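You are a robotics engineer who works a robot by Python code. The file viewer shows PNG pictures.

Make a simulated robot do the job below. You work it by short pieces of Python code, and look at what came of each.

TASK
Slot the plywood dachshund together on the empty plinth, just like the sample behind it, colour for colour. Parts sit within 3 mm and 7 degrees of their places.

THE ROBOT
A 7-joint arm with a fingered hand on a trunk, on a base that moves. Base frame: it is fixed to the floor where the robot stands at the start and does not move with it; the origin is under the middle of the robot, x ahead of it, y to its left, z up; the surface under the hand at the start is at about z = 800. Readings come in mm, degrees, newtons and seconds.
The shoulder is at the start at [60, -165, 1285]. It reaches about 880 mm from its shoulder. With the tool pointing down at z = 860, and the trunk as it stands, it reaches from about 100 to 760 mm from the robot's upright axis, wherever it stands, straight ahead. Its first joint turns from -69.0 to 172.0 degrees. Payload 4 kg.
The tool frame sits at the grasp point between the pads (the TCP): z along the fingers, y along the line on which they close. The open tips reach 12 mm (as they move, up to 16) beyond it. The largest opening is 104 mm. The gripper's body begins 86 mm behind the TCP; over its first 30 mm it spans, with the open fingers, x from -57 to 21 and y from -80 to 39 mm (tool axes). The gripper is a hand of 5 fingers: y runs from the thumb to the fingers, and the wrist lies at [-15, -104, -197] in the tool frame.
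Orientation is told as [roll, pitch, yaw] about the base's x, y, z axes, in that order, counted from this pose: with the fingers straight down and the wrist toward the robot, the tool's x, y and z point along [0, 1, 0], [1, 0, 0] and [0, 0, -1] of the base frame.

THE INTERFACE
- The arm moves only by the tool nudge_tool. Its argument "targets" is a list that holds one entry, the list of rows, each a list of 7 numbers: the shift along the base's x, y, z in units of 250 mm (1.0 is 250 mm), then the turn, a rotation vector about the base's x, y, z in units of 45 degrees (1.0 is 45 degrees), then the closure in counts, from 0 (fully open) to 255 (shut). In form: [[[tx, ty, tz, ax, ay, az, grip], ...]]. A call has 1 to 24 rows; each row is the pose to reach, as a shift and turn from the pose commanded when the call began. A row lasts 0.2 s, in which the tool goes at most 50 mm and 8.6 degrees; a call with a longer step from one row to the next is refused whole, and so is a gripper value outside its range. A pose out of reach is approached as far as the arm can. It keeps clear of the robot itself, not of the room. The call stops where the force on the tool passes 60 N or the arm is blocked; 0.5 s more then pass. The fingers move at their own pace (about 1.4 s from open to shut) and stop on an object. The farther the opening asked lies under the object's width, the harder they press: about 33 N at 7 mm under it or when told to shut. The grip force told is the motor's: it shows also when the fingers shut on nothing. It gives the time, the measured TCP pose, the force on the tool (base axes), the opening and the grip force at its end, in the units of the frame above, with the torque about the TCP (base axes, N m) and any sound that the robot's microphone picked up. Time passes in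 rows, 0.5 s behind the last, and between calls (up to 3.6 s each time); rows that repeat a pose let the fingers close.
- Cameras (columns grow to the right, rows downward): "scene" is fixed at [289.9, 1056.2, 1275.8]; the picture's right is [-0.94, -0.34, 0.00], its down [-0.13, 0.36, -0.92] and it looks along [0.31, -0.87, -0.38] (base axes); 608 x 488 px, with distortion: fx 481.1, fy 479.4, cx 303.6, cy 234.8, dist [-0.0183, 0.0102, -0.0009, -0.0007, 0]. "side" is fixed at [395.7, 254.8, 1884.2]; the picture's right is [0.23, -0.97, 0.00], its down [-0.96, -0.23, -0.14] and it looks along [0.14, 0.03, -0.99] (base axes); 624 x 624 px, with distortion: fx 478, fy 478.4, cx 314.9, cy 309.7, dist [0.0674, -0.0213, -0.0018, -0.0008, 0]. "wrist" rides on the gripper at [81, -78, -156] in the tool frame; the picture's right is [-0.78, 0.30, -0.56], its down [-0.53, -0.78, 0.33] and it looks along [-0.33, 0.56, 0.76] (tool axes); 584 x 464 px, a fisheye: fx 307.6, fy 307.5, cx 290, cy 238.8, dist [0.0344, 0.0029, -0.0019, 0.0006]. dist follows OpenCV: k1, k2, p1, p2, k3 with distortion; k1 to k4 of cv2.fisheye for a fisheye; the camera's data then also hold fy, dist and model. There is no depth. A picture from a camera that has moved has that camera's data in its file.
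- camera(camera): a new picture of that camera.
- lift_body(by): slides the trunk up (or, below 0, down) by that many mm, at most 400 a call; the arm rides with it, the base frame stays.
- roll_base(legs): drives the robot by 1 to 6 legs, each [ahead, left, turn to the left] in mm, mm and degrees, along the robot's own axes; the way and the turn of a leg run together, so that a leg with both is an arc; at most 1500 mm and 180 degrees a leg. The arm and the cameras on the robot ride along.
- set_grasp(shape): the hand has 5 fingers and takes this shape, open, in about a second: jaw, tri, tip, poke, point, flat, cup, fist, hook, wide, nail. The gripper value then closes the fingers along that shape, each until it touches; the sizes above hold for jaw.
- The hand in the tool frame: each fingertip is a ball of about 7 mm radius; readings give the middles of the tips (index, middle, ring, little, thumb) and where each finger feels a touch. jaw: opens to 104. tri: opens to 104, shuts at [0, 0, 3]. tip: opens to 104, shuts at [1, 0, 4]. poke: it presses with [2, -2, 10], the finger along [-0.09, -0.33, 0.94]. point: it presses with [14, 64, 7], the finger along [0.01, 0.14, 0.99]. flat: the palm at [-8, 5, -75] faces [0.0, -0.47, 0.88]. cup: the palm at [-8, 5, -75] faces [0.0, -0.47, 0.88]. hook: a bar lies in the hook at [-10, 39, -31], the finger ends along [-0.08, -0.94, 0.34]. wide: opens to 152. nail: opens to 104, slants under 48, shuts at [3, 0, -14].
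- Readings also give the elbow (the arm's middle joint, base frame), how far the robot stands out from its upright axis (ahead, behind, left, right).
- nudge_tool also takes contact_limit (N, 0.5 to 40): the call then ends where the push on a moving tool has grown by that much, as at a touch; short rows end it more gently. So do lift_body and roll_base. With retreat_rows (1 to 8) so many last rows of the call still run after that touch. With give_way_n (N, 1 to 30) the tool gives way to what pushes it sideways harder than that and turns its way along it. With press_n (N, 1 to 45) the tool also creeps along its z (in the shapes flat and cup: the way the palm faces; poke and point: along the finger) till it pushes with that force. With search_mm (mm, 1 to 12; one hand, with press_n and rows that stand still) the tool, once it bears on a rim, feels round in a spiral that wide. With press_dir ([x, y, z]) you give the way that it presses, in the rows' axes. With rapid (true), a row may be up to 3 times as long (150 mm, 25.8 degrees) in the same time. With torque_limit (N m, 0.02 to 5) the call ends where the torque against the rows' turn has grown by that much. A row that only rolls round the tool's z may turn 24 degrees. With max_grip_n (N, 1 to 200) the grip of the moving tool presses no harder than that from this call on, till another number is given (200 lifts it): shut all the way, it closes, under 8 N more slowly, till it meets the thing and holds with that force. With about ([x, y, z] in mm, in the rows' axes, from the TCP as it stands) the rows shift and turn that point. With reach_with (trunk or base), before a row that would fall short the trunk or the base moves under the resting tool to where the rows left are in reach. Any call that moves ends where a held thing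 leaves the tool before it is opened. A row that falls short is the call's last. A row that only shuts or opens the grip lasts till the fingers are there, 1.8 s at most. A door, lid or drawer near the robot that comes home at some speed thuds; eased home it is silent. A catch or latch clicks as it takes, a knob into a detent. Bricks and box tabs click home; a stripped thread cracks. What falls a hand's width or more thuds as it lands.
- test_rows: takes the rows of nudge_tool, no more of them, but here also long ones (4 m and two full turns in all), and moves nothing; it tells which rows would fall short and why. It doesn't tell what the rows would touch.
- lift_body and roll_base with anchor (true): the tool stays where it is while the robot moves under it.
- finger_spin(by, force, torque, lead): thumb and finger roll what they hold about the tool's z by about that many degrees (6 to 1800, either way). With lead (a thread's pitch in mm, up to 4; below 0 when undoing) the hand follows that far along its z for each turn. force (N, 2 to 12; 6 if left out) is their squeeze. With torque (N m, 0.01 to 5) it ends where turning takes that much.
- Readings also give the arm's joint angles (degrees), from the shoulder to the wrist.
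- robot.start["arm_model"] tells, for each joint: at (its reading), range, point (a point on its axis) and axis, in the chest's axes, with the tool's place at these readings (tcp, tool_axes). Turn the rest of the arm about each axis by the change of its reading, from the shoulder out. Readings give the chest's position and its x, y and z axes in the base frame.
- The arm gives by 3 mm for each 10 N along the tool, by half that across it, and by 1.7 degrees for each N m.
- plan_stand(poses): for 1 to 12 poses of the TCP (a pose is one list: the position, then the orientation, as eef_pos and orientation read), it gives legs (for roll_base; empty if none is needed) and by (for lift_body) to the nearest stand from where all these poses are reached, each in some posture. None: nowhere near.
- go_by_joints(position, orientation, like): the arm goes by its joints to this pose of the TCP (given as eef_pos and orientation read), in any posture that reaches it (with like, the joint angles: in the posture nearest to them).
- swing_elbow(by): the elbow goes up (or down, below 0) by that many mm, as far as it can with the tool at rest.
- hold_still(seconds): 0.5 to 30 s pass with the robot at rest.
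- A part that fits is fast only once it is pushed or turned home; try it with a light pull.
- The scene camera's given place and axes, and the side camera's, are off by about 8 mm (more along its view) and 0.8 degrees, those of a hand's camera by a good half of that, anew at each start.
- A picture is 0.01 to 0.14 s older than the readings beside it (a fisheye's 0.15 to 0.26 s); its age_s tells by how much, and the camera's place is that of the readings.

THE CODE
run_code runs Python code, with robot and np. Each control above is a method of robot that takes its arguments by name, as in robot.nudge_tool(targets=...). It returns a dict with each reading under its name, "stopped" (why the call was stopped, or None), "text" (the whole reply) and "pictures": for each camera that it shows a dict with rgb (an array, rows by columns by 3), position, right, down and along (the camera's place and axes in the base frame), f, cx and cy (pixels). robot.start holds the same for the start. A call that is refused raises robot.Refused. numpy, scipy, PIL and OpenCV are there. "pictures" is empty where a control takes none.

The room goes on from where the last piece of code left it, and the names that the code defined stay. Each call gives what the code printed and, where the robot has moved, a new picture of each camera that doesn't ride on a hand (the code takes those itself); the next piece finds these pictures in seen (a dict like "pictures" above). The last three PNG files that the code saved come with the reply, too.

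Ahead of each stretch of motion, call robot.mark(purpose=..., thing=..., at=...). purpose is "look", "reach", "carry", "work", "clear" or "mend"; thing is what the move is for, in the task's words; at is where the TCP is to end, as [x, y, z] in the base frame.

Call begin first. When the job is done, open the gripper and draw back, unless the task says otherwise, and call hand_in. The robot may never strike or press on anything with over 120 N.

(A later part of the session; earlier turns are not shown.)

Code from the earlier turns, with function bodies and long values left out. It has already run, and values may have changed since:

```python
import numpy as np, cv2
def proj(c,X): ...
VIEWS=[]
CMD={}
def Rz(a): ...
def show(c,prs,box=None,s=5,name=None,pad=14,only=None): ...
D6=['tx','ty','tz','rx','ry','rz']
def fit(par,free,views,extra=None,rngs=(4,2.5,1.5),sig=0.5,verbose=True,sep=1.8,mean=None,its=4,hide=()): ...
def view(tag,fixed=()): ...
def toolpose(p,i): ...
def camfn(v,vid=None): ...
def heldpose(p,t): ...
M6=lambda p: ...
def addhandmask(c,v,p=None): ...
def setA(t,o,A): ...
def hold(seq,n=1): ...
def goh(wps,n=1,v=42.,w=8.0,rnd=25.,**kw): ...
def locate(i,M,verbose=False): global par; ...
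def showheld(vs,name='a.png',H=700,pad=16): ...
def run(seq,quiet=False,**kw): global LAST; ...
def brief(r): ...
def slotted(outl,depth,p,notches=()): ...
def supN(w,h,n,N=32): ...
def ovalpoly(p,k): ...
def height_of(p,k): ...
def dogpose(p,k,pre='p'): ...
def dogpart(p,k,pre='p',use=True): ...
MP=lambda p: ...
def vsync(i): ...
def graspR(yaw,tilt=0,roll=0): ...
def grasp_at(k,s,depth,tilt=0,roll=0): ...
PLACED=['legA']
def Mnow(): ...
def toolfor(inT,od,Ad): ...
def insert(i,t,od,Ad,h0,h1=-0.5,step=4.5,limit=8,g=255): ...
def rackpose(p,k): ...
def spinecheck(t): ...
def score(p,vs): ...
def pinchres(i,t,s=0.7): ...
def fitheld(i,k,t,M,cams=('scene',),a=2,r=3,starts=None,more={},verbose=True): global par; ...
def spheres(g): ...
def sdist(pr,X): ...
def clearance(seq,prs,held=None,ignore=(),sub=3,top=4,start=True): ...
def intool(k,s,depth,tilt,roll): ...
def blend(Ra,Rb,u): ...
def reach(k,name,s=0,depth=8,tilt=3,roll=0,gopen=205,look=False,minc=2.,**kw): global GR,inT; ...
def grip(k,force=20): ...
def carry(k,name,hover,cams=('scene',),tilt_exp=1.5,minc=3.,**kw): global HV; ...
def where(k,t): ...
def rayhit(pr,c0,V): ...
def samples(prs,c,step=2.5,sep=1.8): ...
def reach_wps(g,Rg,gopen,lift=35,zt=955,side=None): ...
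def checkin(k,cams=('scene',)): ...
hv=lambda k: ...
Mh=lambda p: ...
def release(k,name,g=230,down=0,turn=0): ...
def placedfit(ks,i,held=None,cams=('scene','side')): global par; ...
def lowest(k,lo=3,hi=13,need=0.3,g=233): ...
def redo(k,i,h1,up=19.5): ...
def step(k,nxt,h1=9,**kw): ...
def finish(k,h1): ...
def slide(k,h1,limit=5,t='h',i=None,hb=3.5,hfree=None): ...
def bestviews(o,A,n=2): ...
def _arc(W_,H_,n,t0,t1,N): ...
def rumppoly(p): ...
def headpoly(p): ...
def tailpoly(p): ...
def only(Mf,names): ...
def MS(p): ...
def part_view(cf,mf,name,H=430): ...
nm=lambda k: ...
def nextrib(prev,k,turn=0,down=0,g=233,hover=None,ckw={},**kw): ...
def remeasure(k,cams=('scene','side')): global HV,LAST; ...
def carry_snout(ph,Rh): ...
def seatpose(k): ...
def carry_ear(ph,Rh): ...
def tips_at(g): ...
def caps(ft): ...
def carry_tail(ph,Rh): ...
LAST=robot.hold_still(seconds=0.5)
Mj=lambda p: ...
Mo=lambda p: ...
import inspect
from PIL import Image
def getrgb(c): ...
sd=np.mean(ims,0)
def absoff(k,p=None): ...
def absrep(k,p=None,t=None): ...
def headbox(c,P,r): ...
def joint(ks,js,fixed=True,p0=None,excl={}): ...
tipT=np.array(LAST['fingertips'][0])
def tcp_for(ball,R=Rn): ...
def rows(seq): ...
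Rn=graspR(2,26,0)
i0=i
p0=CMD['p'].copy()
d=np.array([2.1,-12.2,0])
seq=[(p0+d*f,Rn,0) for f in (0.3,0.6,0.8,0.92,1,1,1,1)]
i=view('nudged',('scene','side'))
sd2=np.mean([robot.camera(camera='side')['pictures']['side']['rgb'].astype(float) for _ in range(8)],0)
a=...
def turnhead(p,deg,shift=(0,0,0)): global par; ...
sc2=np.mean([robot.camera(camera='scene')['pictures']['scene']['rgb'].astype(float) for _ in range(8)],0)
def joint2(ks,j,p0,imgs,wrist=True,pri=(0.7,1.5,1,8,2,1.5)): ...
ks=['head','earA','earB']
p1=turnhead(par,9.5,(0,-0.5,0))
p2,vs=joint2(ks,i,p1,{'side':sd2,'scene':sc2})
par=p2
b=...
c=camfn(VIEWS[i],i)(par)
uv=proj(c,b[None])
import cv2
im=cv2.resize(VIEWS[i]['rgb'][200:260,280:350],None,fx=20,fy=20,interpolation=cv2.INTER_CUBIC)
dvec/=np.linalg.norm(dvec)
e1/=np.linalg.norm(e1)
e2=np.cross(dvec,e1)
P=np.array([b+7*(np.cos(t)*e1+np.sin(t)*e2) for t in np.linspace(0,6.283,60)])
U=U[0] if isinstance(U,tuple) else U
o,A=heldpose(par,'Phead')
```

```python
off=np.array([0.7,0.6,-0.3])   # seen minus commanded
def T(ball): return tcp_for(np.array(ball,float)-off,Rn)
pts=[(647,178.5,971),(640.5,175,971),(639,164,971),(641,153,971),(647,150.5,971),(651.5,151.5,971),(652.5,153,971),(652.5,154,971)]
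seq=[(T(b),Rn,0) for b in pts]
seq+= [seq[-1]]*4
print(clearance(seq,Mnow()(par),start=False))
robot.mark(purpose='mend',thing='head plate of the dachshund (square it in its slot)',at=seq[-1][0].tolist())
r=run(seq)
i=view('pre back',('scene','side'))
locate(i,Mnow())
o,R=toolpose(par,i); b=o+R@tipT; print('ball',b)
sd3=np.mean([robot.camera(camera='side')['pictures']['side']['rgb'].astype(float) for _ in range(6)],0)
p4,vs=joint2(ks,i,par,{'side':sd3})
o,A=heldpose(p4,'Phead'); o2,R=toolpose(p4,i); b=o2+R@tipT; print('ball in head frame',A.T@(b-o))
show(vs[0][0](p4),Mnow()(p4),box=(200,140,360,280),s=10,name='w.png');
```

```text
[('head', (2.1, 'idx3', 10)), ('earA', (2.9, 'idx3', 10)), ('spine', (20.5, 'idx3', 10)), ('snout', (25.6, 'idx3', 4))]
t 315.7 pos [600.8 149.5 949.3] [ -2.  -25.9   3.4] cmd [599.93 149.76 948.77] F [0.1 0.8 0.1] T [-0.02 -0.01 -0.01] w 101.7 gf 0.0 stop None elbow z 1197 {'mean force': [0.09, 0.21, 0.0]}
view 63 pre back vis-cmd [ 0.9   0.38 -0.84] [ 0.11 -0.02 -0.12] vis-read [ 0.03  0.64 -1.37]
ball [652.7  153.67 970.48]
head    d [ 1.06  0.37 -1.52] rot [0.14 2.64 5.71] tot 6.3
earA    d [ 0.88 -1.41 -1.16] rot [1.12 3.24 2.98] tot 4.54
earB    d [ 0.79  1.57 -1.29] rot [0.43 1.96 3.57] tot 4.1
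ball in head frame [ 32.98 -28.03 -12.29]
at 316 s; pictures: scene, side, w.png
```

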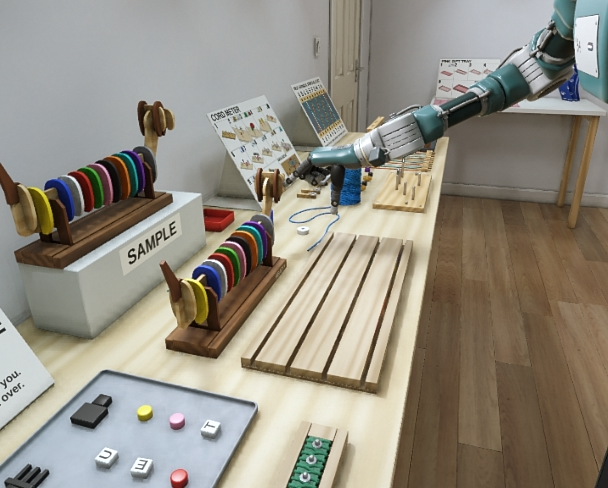

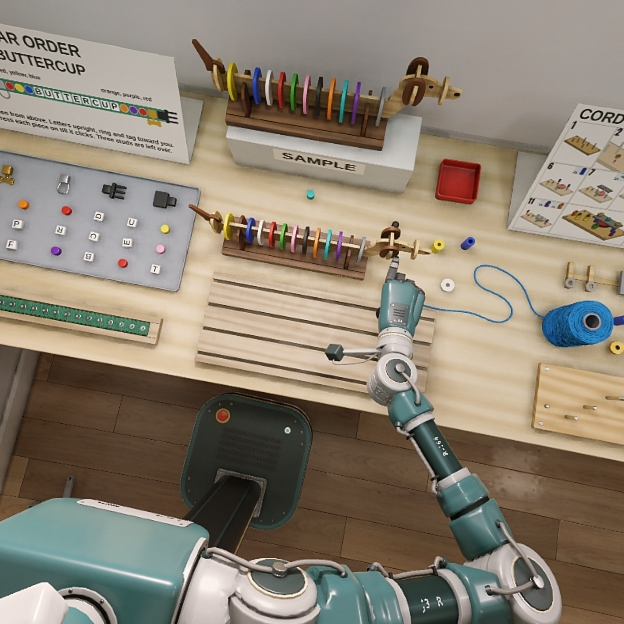

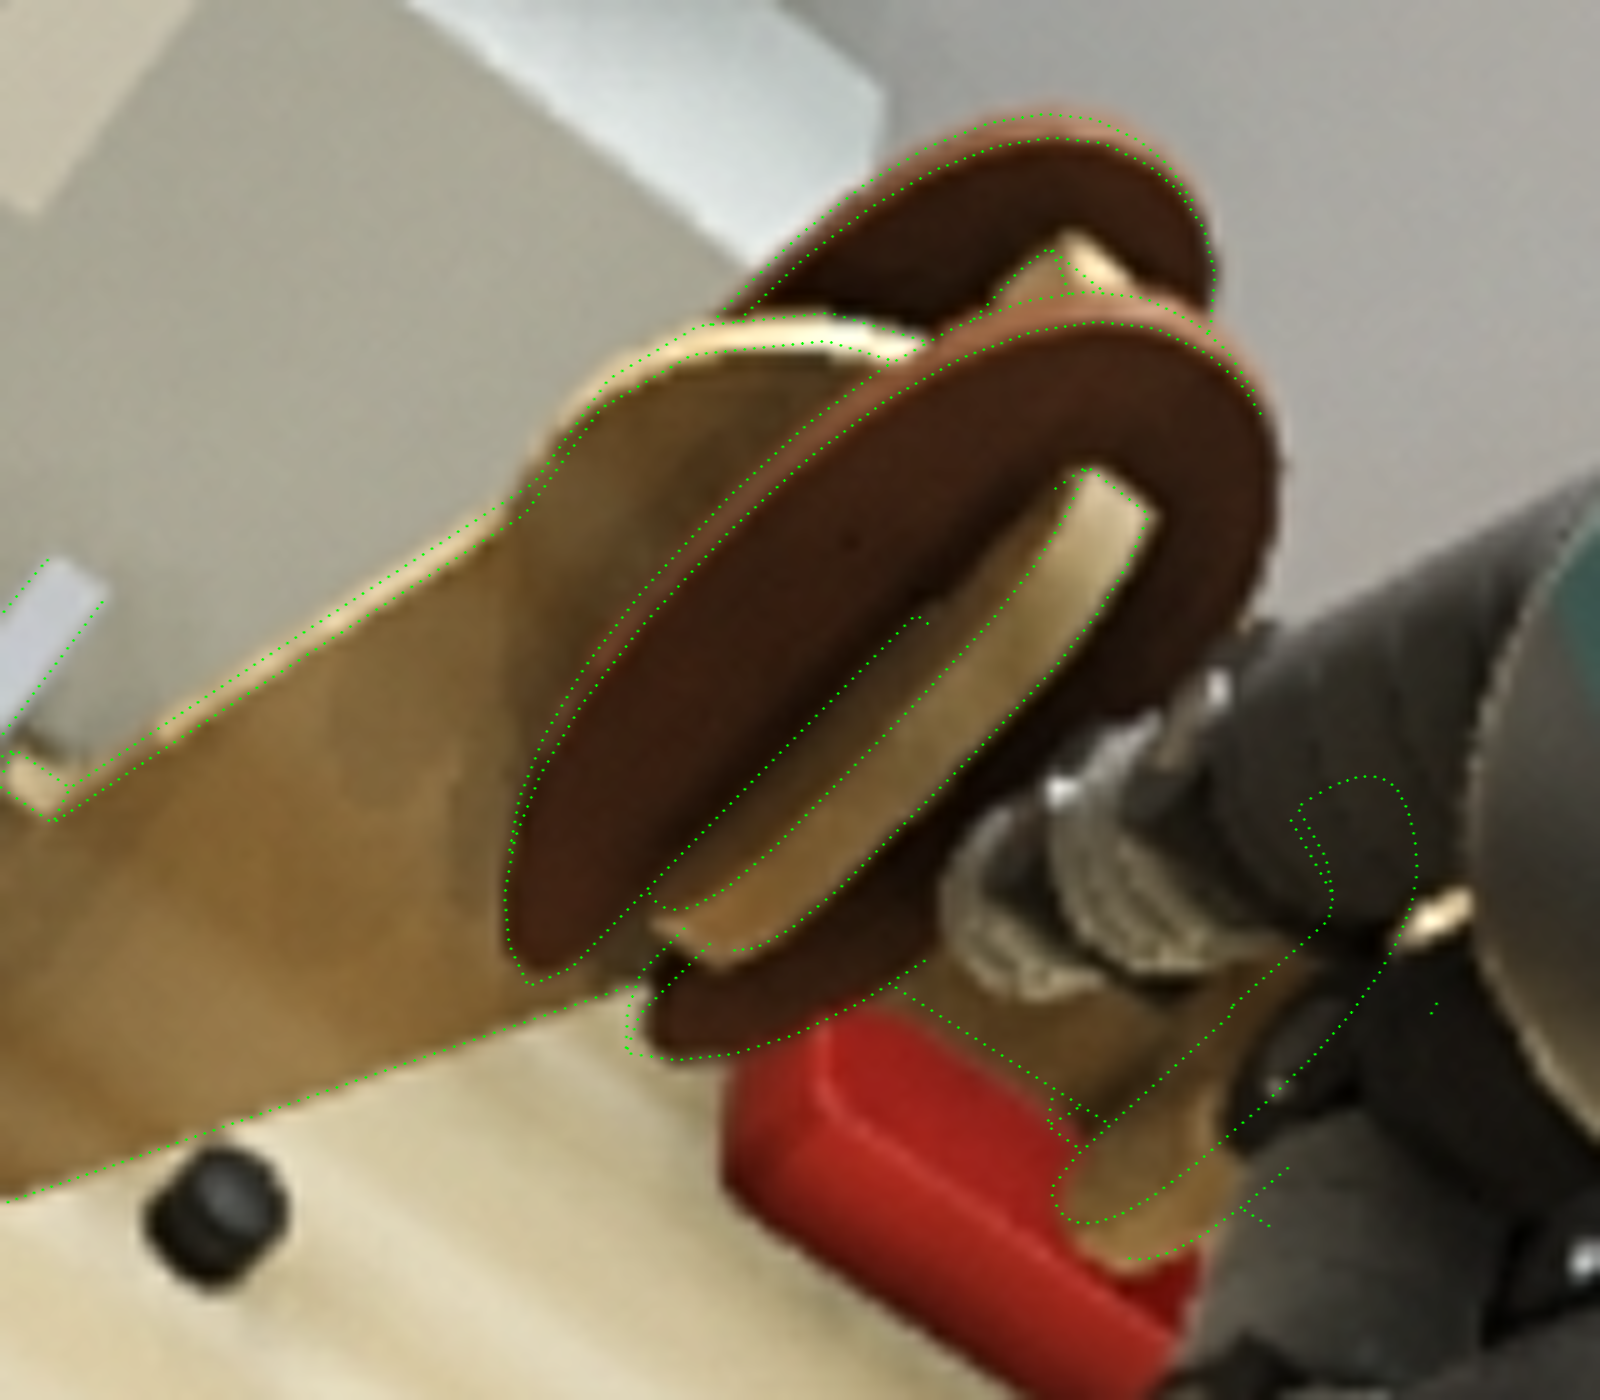

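```python
p0=CMD['p'].copy()
seq=[(p0+np.array([0.5*t/6,t,0]),Rn,0) for t in (1.6,3,4,4.8,5.5,6,6,6,6)]
robot.mark(purpose='mend',thing='head plate of the dachshund (square it in its slot)',at=seq[-1][0].tolist())
r=run(seq)
i=view('back',('scene','side'))
locate(i,Mnow())
sd4=np.mean([robot.camera(camera='side')['pictures']['side']['rgb'].astype(float) for _ in range(6)],0)
p5,vs=joint2(ks,i,turnhead(par,-4),{'side':sd4},pri=(0.7,1.5,1,8,1.5,1))
o,A=heldpose(p5,'Phead'); o2,R=toolpose(p5,i); b=o2+R@tipT; print('ball',b,'in head frame',A.T@(b-o))
show(vs[0][0](p5),Mnow()(p5),box=(200,140,360,280),s=10,name='w.png');
a=np.vstack([np.array(Image.fromarray(x.astype(np.uint8)).crop((355,222,430,264)).resize((1050,588),Image.BICUBIC)) for x in (sd,sd3,sd4)])
Image.fromarray(a).save('a.png')
```

```text
t 317.6 pos [601.3 155.  948. ] [ -2.  -25.9   3.4] cmd [600.43 155.76 948.77] F [-0.2  0.1  0.1] T [-0.02  0.    0.01] w 101.7 gf 0.0 stop None elbow z 1190 {'mean force': [-0.21, -0.04, -0.11]}
view 64 back vis-cmd [ 0.7   0.02 -0.82] [ 0.09 -0.07 -0.11] vis-read [-0.17  0.79 -0.05]
head    d [ 1.02  0.57 -2.34] rot [-0.09  0.88  3.23] tot 3.35
earA    d [ 0.95 -0.22 -1.24] rot [0.73 2.87 0.45] tot 2.99
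earB    d [ 1.07  0.74 -1.38] rot [ 0.53  1.66 -0.45] tot 1.8
ball [652.73 159.39 971.18] in head frame [ 32.28 -26.39  -8.19]
at 318 s; pictures: scene, side, w.png, a.png
```

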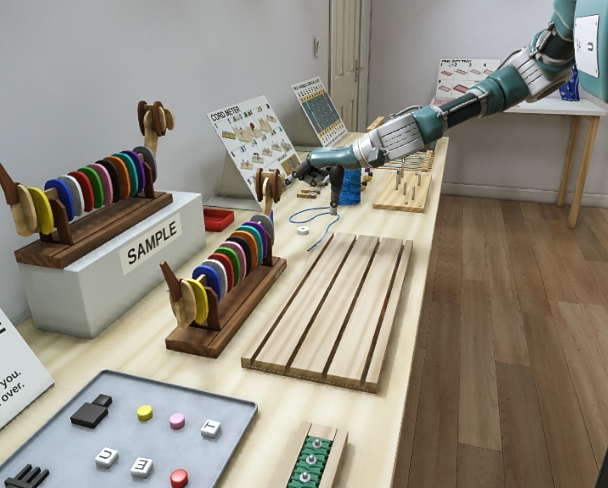

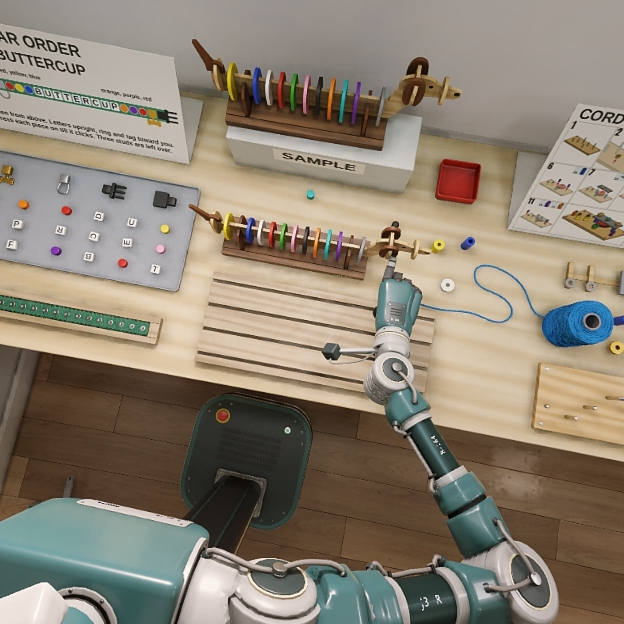

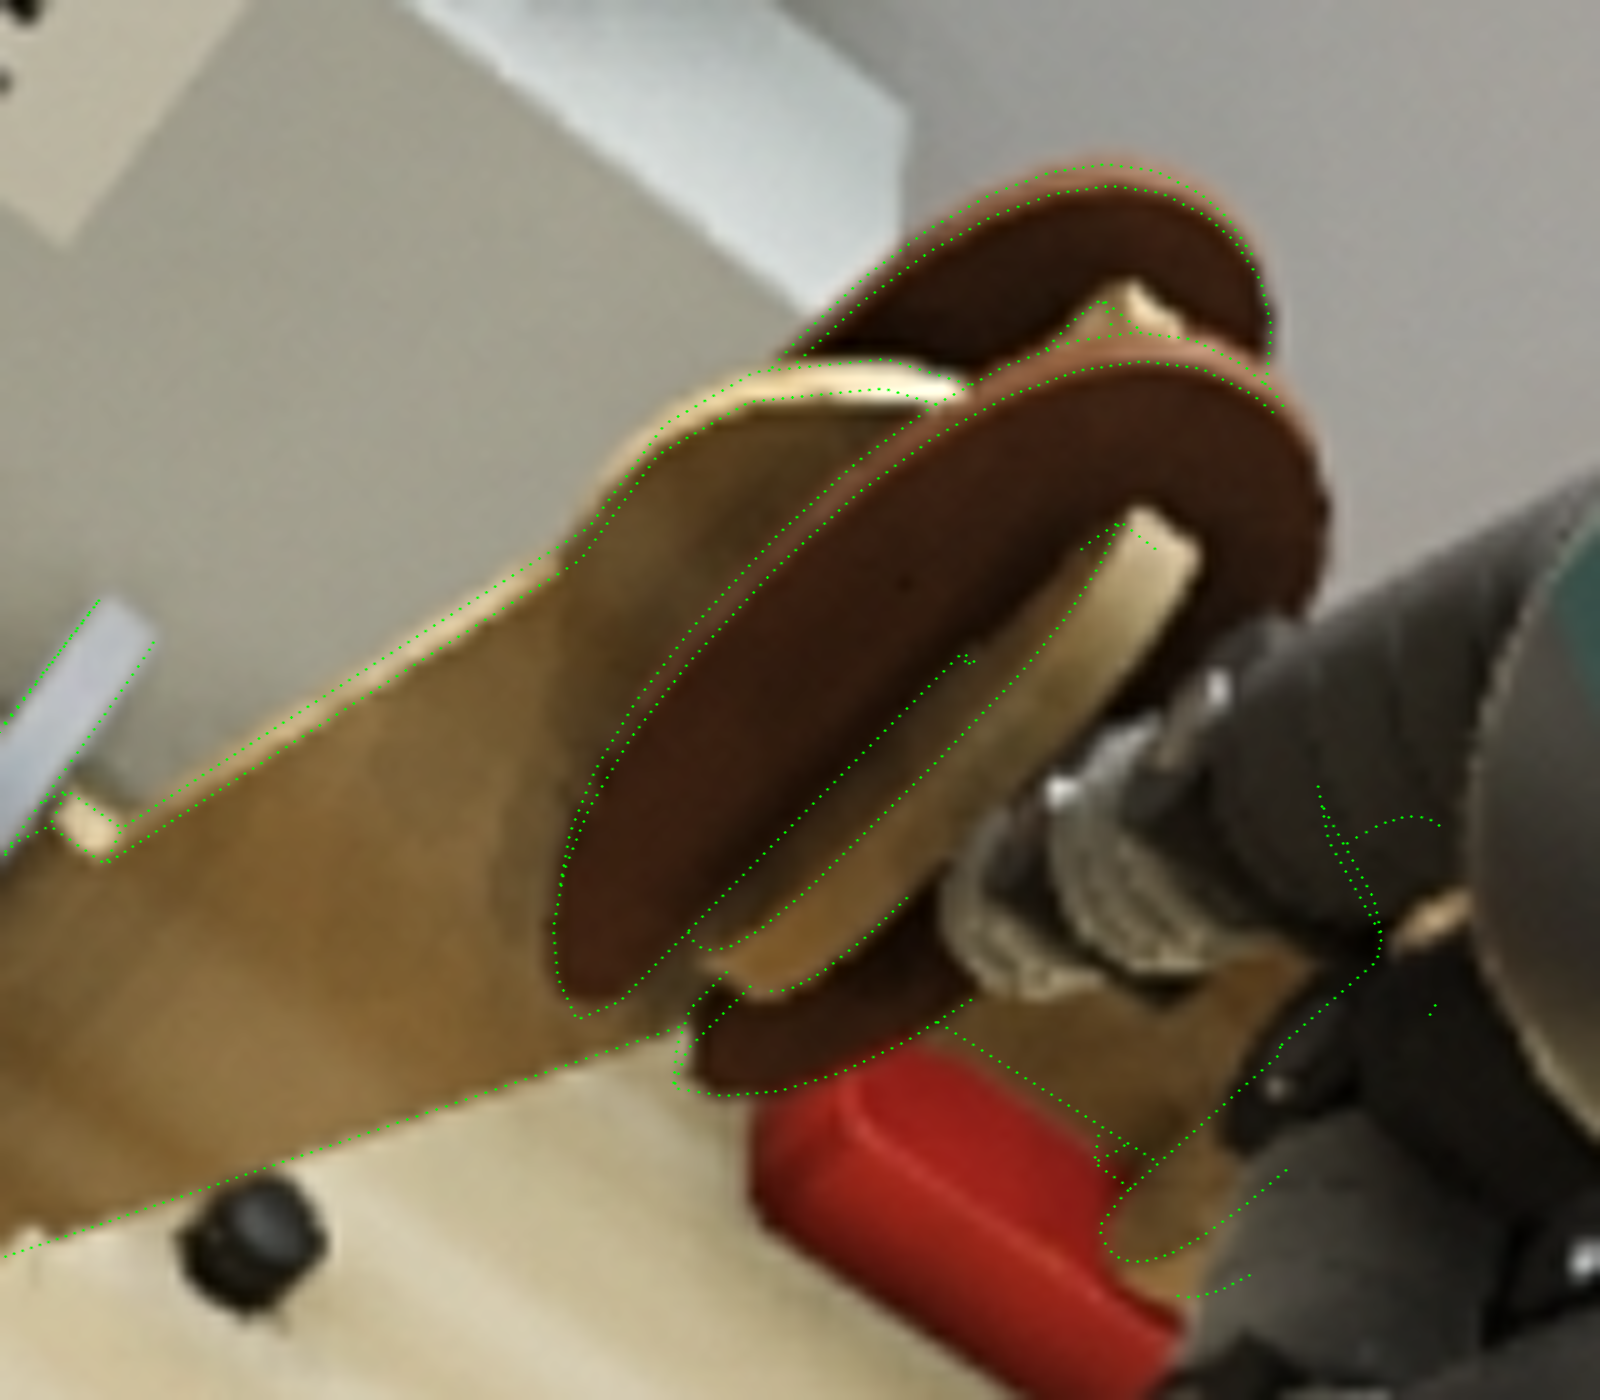

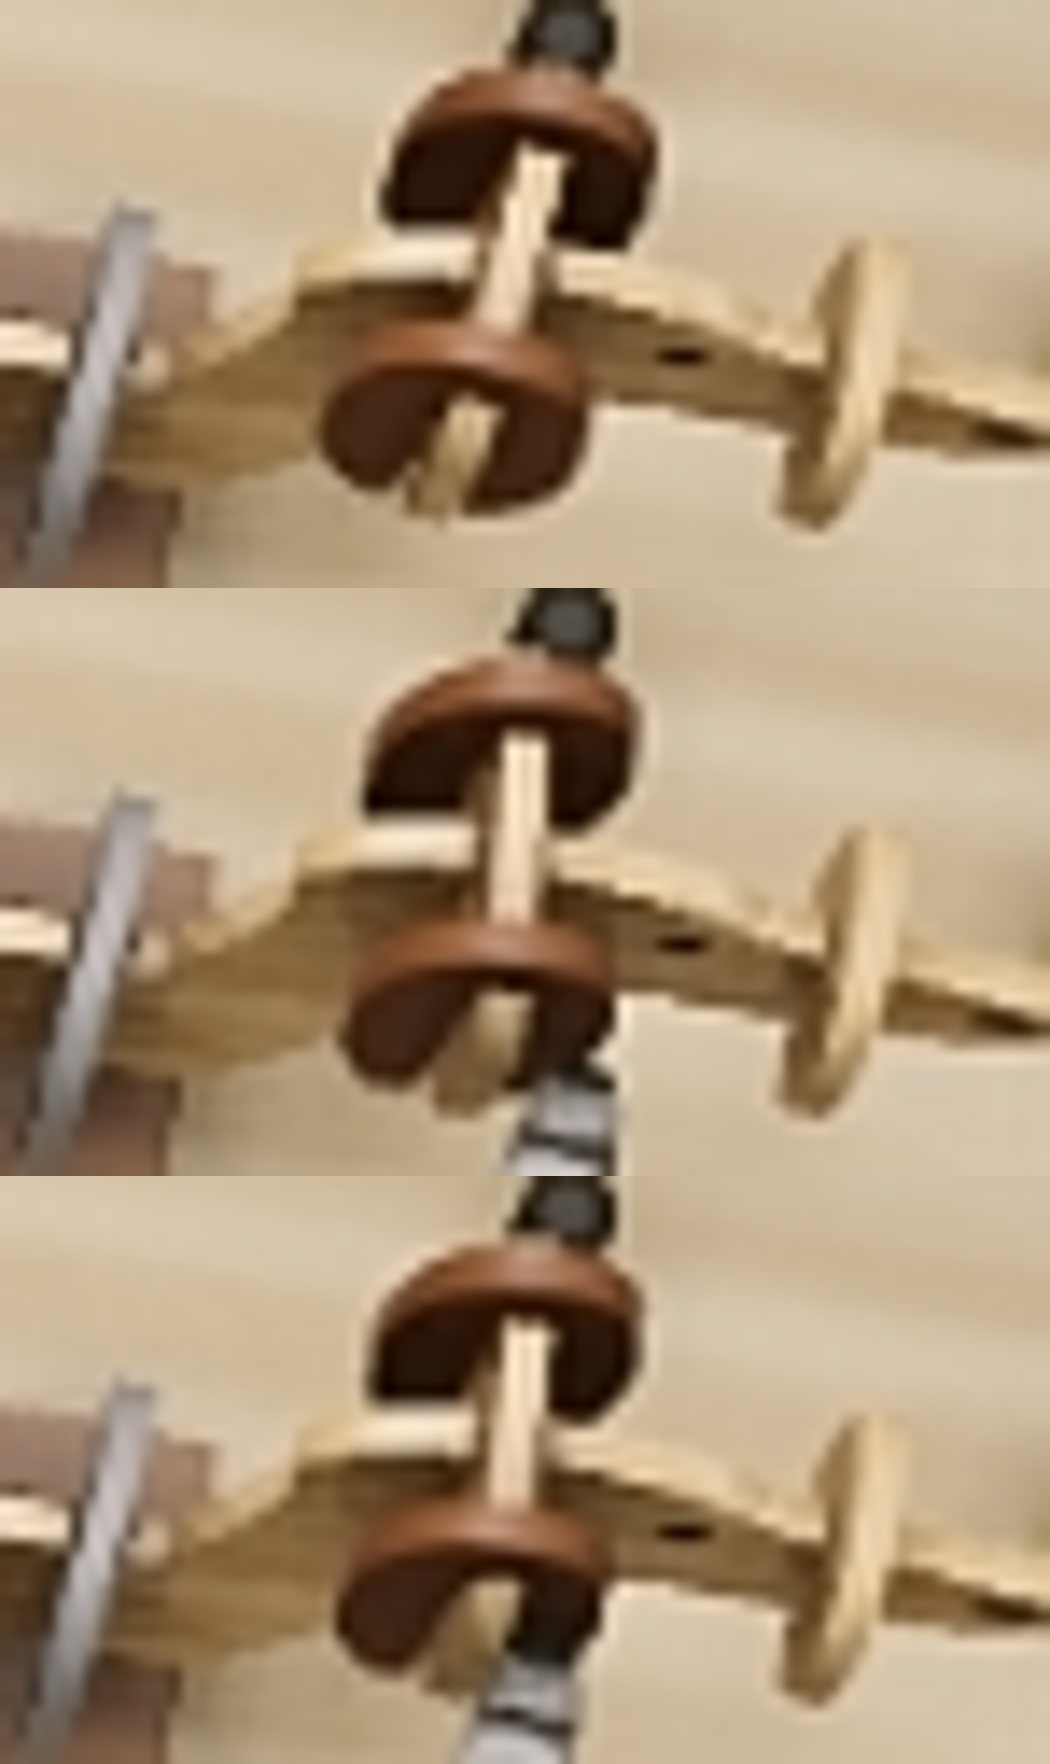

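```python
par=p5
p0=CMD['p'].copy()
pe=np.array([490.,125.,1020.])
robot.mark(purpose='clear',thing='head plate of the dachshund',at=pe.tolist())
seq=[(p0+d,Rn,0) for d in ([-2.5,-2,0],[-10,-5,3],[-28,-10,14],[-55,-17,33],[-82,-24,52],[-101,-29,65])]+[(pe,Rn,0)]*5
r=run(seq)
i=view('final2',('scene','side'))
locate(i,Mnow())
sd5=np.mean([robot.camera(camera='side')['pictures']['side']['rgb'].astype(float) for _ in range(8)],0)
sc5=np.mean([robot.camera(camera='scene')['pictures']['scene']['rgb'].astype(float) for _ in range(8)],0)
print('fixed only'); joint2(ks,i,par,{'side':sd5,'scene':sc5},wrist=False)
print('with wrist')
for kk in (ks,['snout','grey','purple'],['teal','orange','black','pink'],['green','red','white','blue'],['yellow','rump','tail'],['spine','legA','legB']):
    par,vs=joint2(kk,i,par,{'side':sd5,'scene':sc5},pri=(0.7,1.5,2,8,2,1.5))
Image.fromarray(VIEWS[i]['rgb']).resize((1752,1392),Image.LANCZOS).save('w.png')
Image.fromarray(sd5.astype(np.uint8)).crop((180,30,480,290)).resize((1800,1560),Image.BICUBIC).save('a.png')
Image.fromarray(sc5.astype(np.uint8)).crop((0,90,310,370)).resize((1550,1400),Image.BICUBIC).save('b.png')
```

```text
t 319.9 pos [ 490.4  123.8 1018.7] [ -2.  -25.9   3.4] cmd [ 490.  125. 1020.] F [ 0.4 -0.2 -0.2] T [-0.02  0.01  0.05] w 101.7 gf 0.1 stop None elbow z 1354 {'mean force': [-0.03, 0.1, 0.13]}
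view 65 final2 vis-cmd [ 1.75 -0.56 -2.54] [ 0.21  0.29 -0.17] vis-read [ 1.35  0.64 -1.24]
fixed only
head    d [ 1.24  0.6  -2.57] rot [-0.46  0.69  2.49] tot 2.62
earA    d [ 1.09 -0.42 -1.43] rot [0.65 0.56 0.6 ] tot 1.05
earB    d [ 1.01  0.95 -1.69] rot [0.69 1.16 2.86] tot 3.16
with wrist
head    d [ 1.06  0.36 -2.49] rot [0.24 0.71 2.72] tot 2.82
earA    d [ 1.2  -0.23 -1.61] rot [ 0.12  1.33 -0.22] tot 1.35
earB    d [ 1.07  0.73 -1.94] rot [0.7  1.47 2.14] tot 2.69
snout   d [ 0.37  0.55 -0.53] rot [-0.54  0.72  0.11] tot 0.9
grey    d [ 0.19  0.4  -0.93] rot [-0.05  0.02 -4.46] tot 4.46
purple  d [ 0.17  0.57 -2.25] rot [-0.25  0.43  2.  ] tot 2.06
teal    d [ 0.07  0.47 -0.48] rot [-0.09  0.65  0.19] tot 0.68
orange  d [-0.37  0.38 -0.54] rot [-0.07  0.47  0.76] tot 0.89
black   d [ 0.14  0.77 -0.53] rot [-0.02  0.09  0.44] tot 0.45
pink    d [-0.    0.45 -0.87] rot [ 0.07  0.19 -0.  ] tot 0.2
green   d [-0.25  0.48 -0.39] rot [-0.08  0.59  0.04] tot 0.6
red     d [ 0.03  0.46 -0.51] rot [-0.17  0.73  0.68] tot 1.02
white   d [-0.14  0.4  -0.87] rot [ 0.17 -0.17  0.49] tot 0.55
blue    d [-0.17  0.14 -0.65] rot [ 0.42 -0.33 -0.46] tot 0.7
yellow  d [-0.03 -0.03 -1.2 ] rot [ 0.34 -0.31  0.11] tot 0.47
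rump    d [ 0.5   1.66 -0.6 ] rot [-2.18  0.54  0.15] tot 2.25
tail    d [ 0.31  2.07 -1.58] rot [-1.19 -1.9   1.77] tot 2.86
spine   d [ 0.22  0.3  -0.95] rot [ 0.17 -0.06  0.07] tot 0.19
legA    d [-0.05 -0.04 -0.4 ] rot [ 0.01 -0.34  0.37] tot 0.51
legB    d [0.38 0.19 0.07] rot [-0.69 -0.41 -0.33] tot 0.87
at 320 s; pictures: scene, side, w.png, a.png, b.png
```

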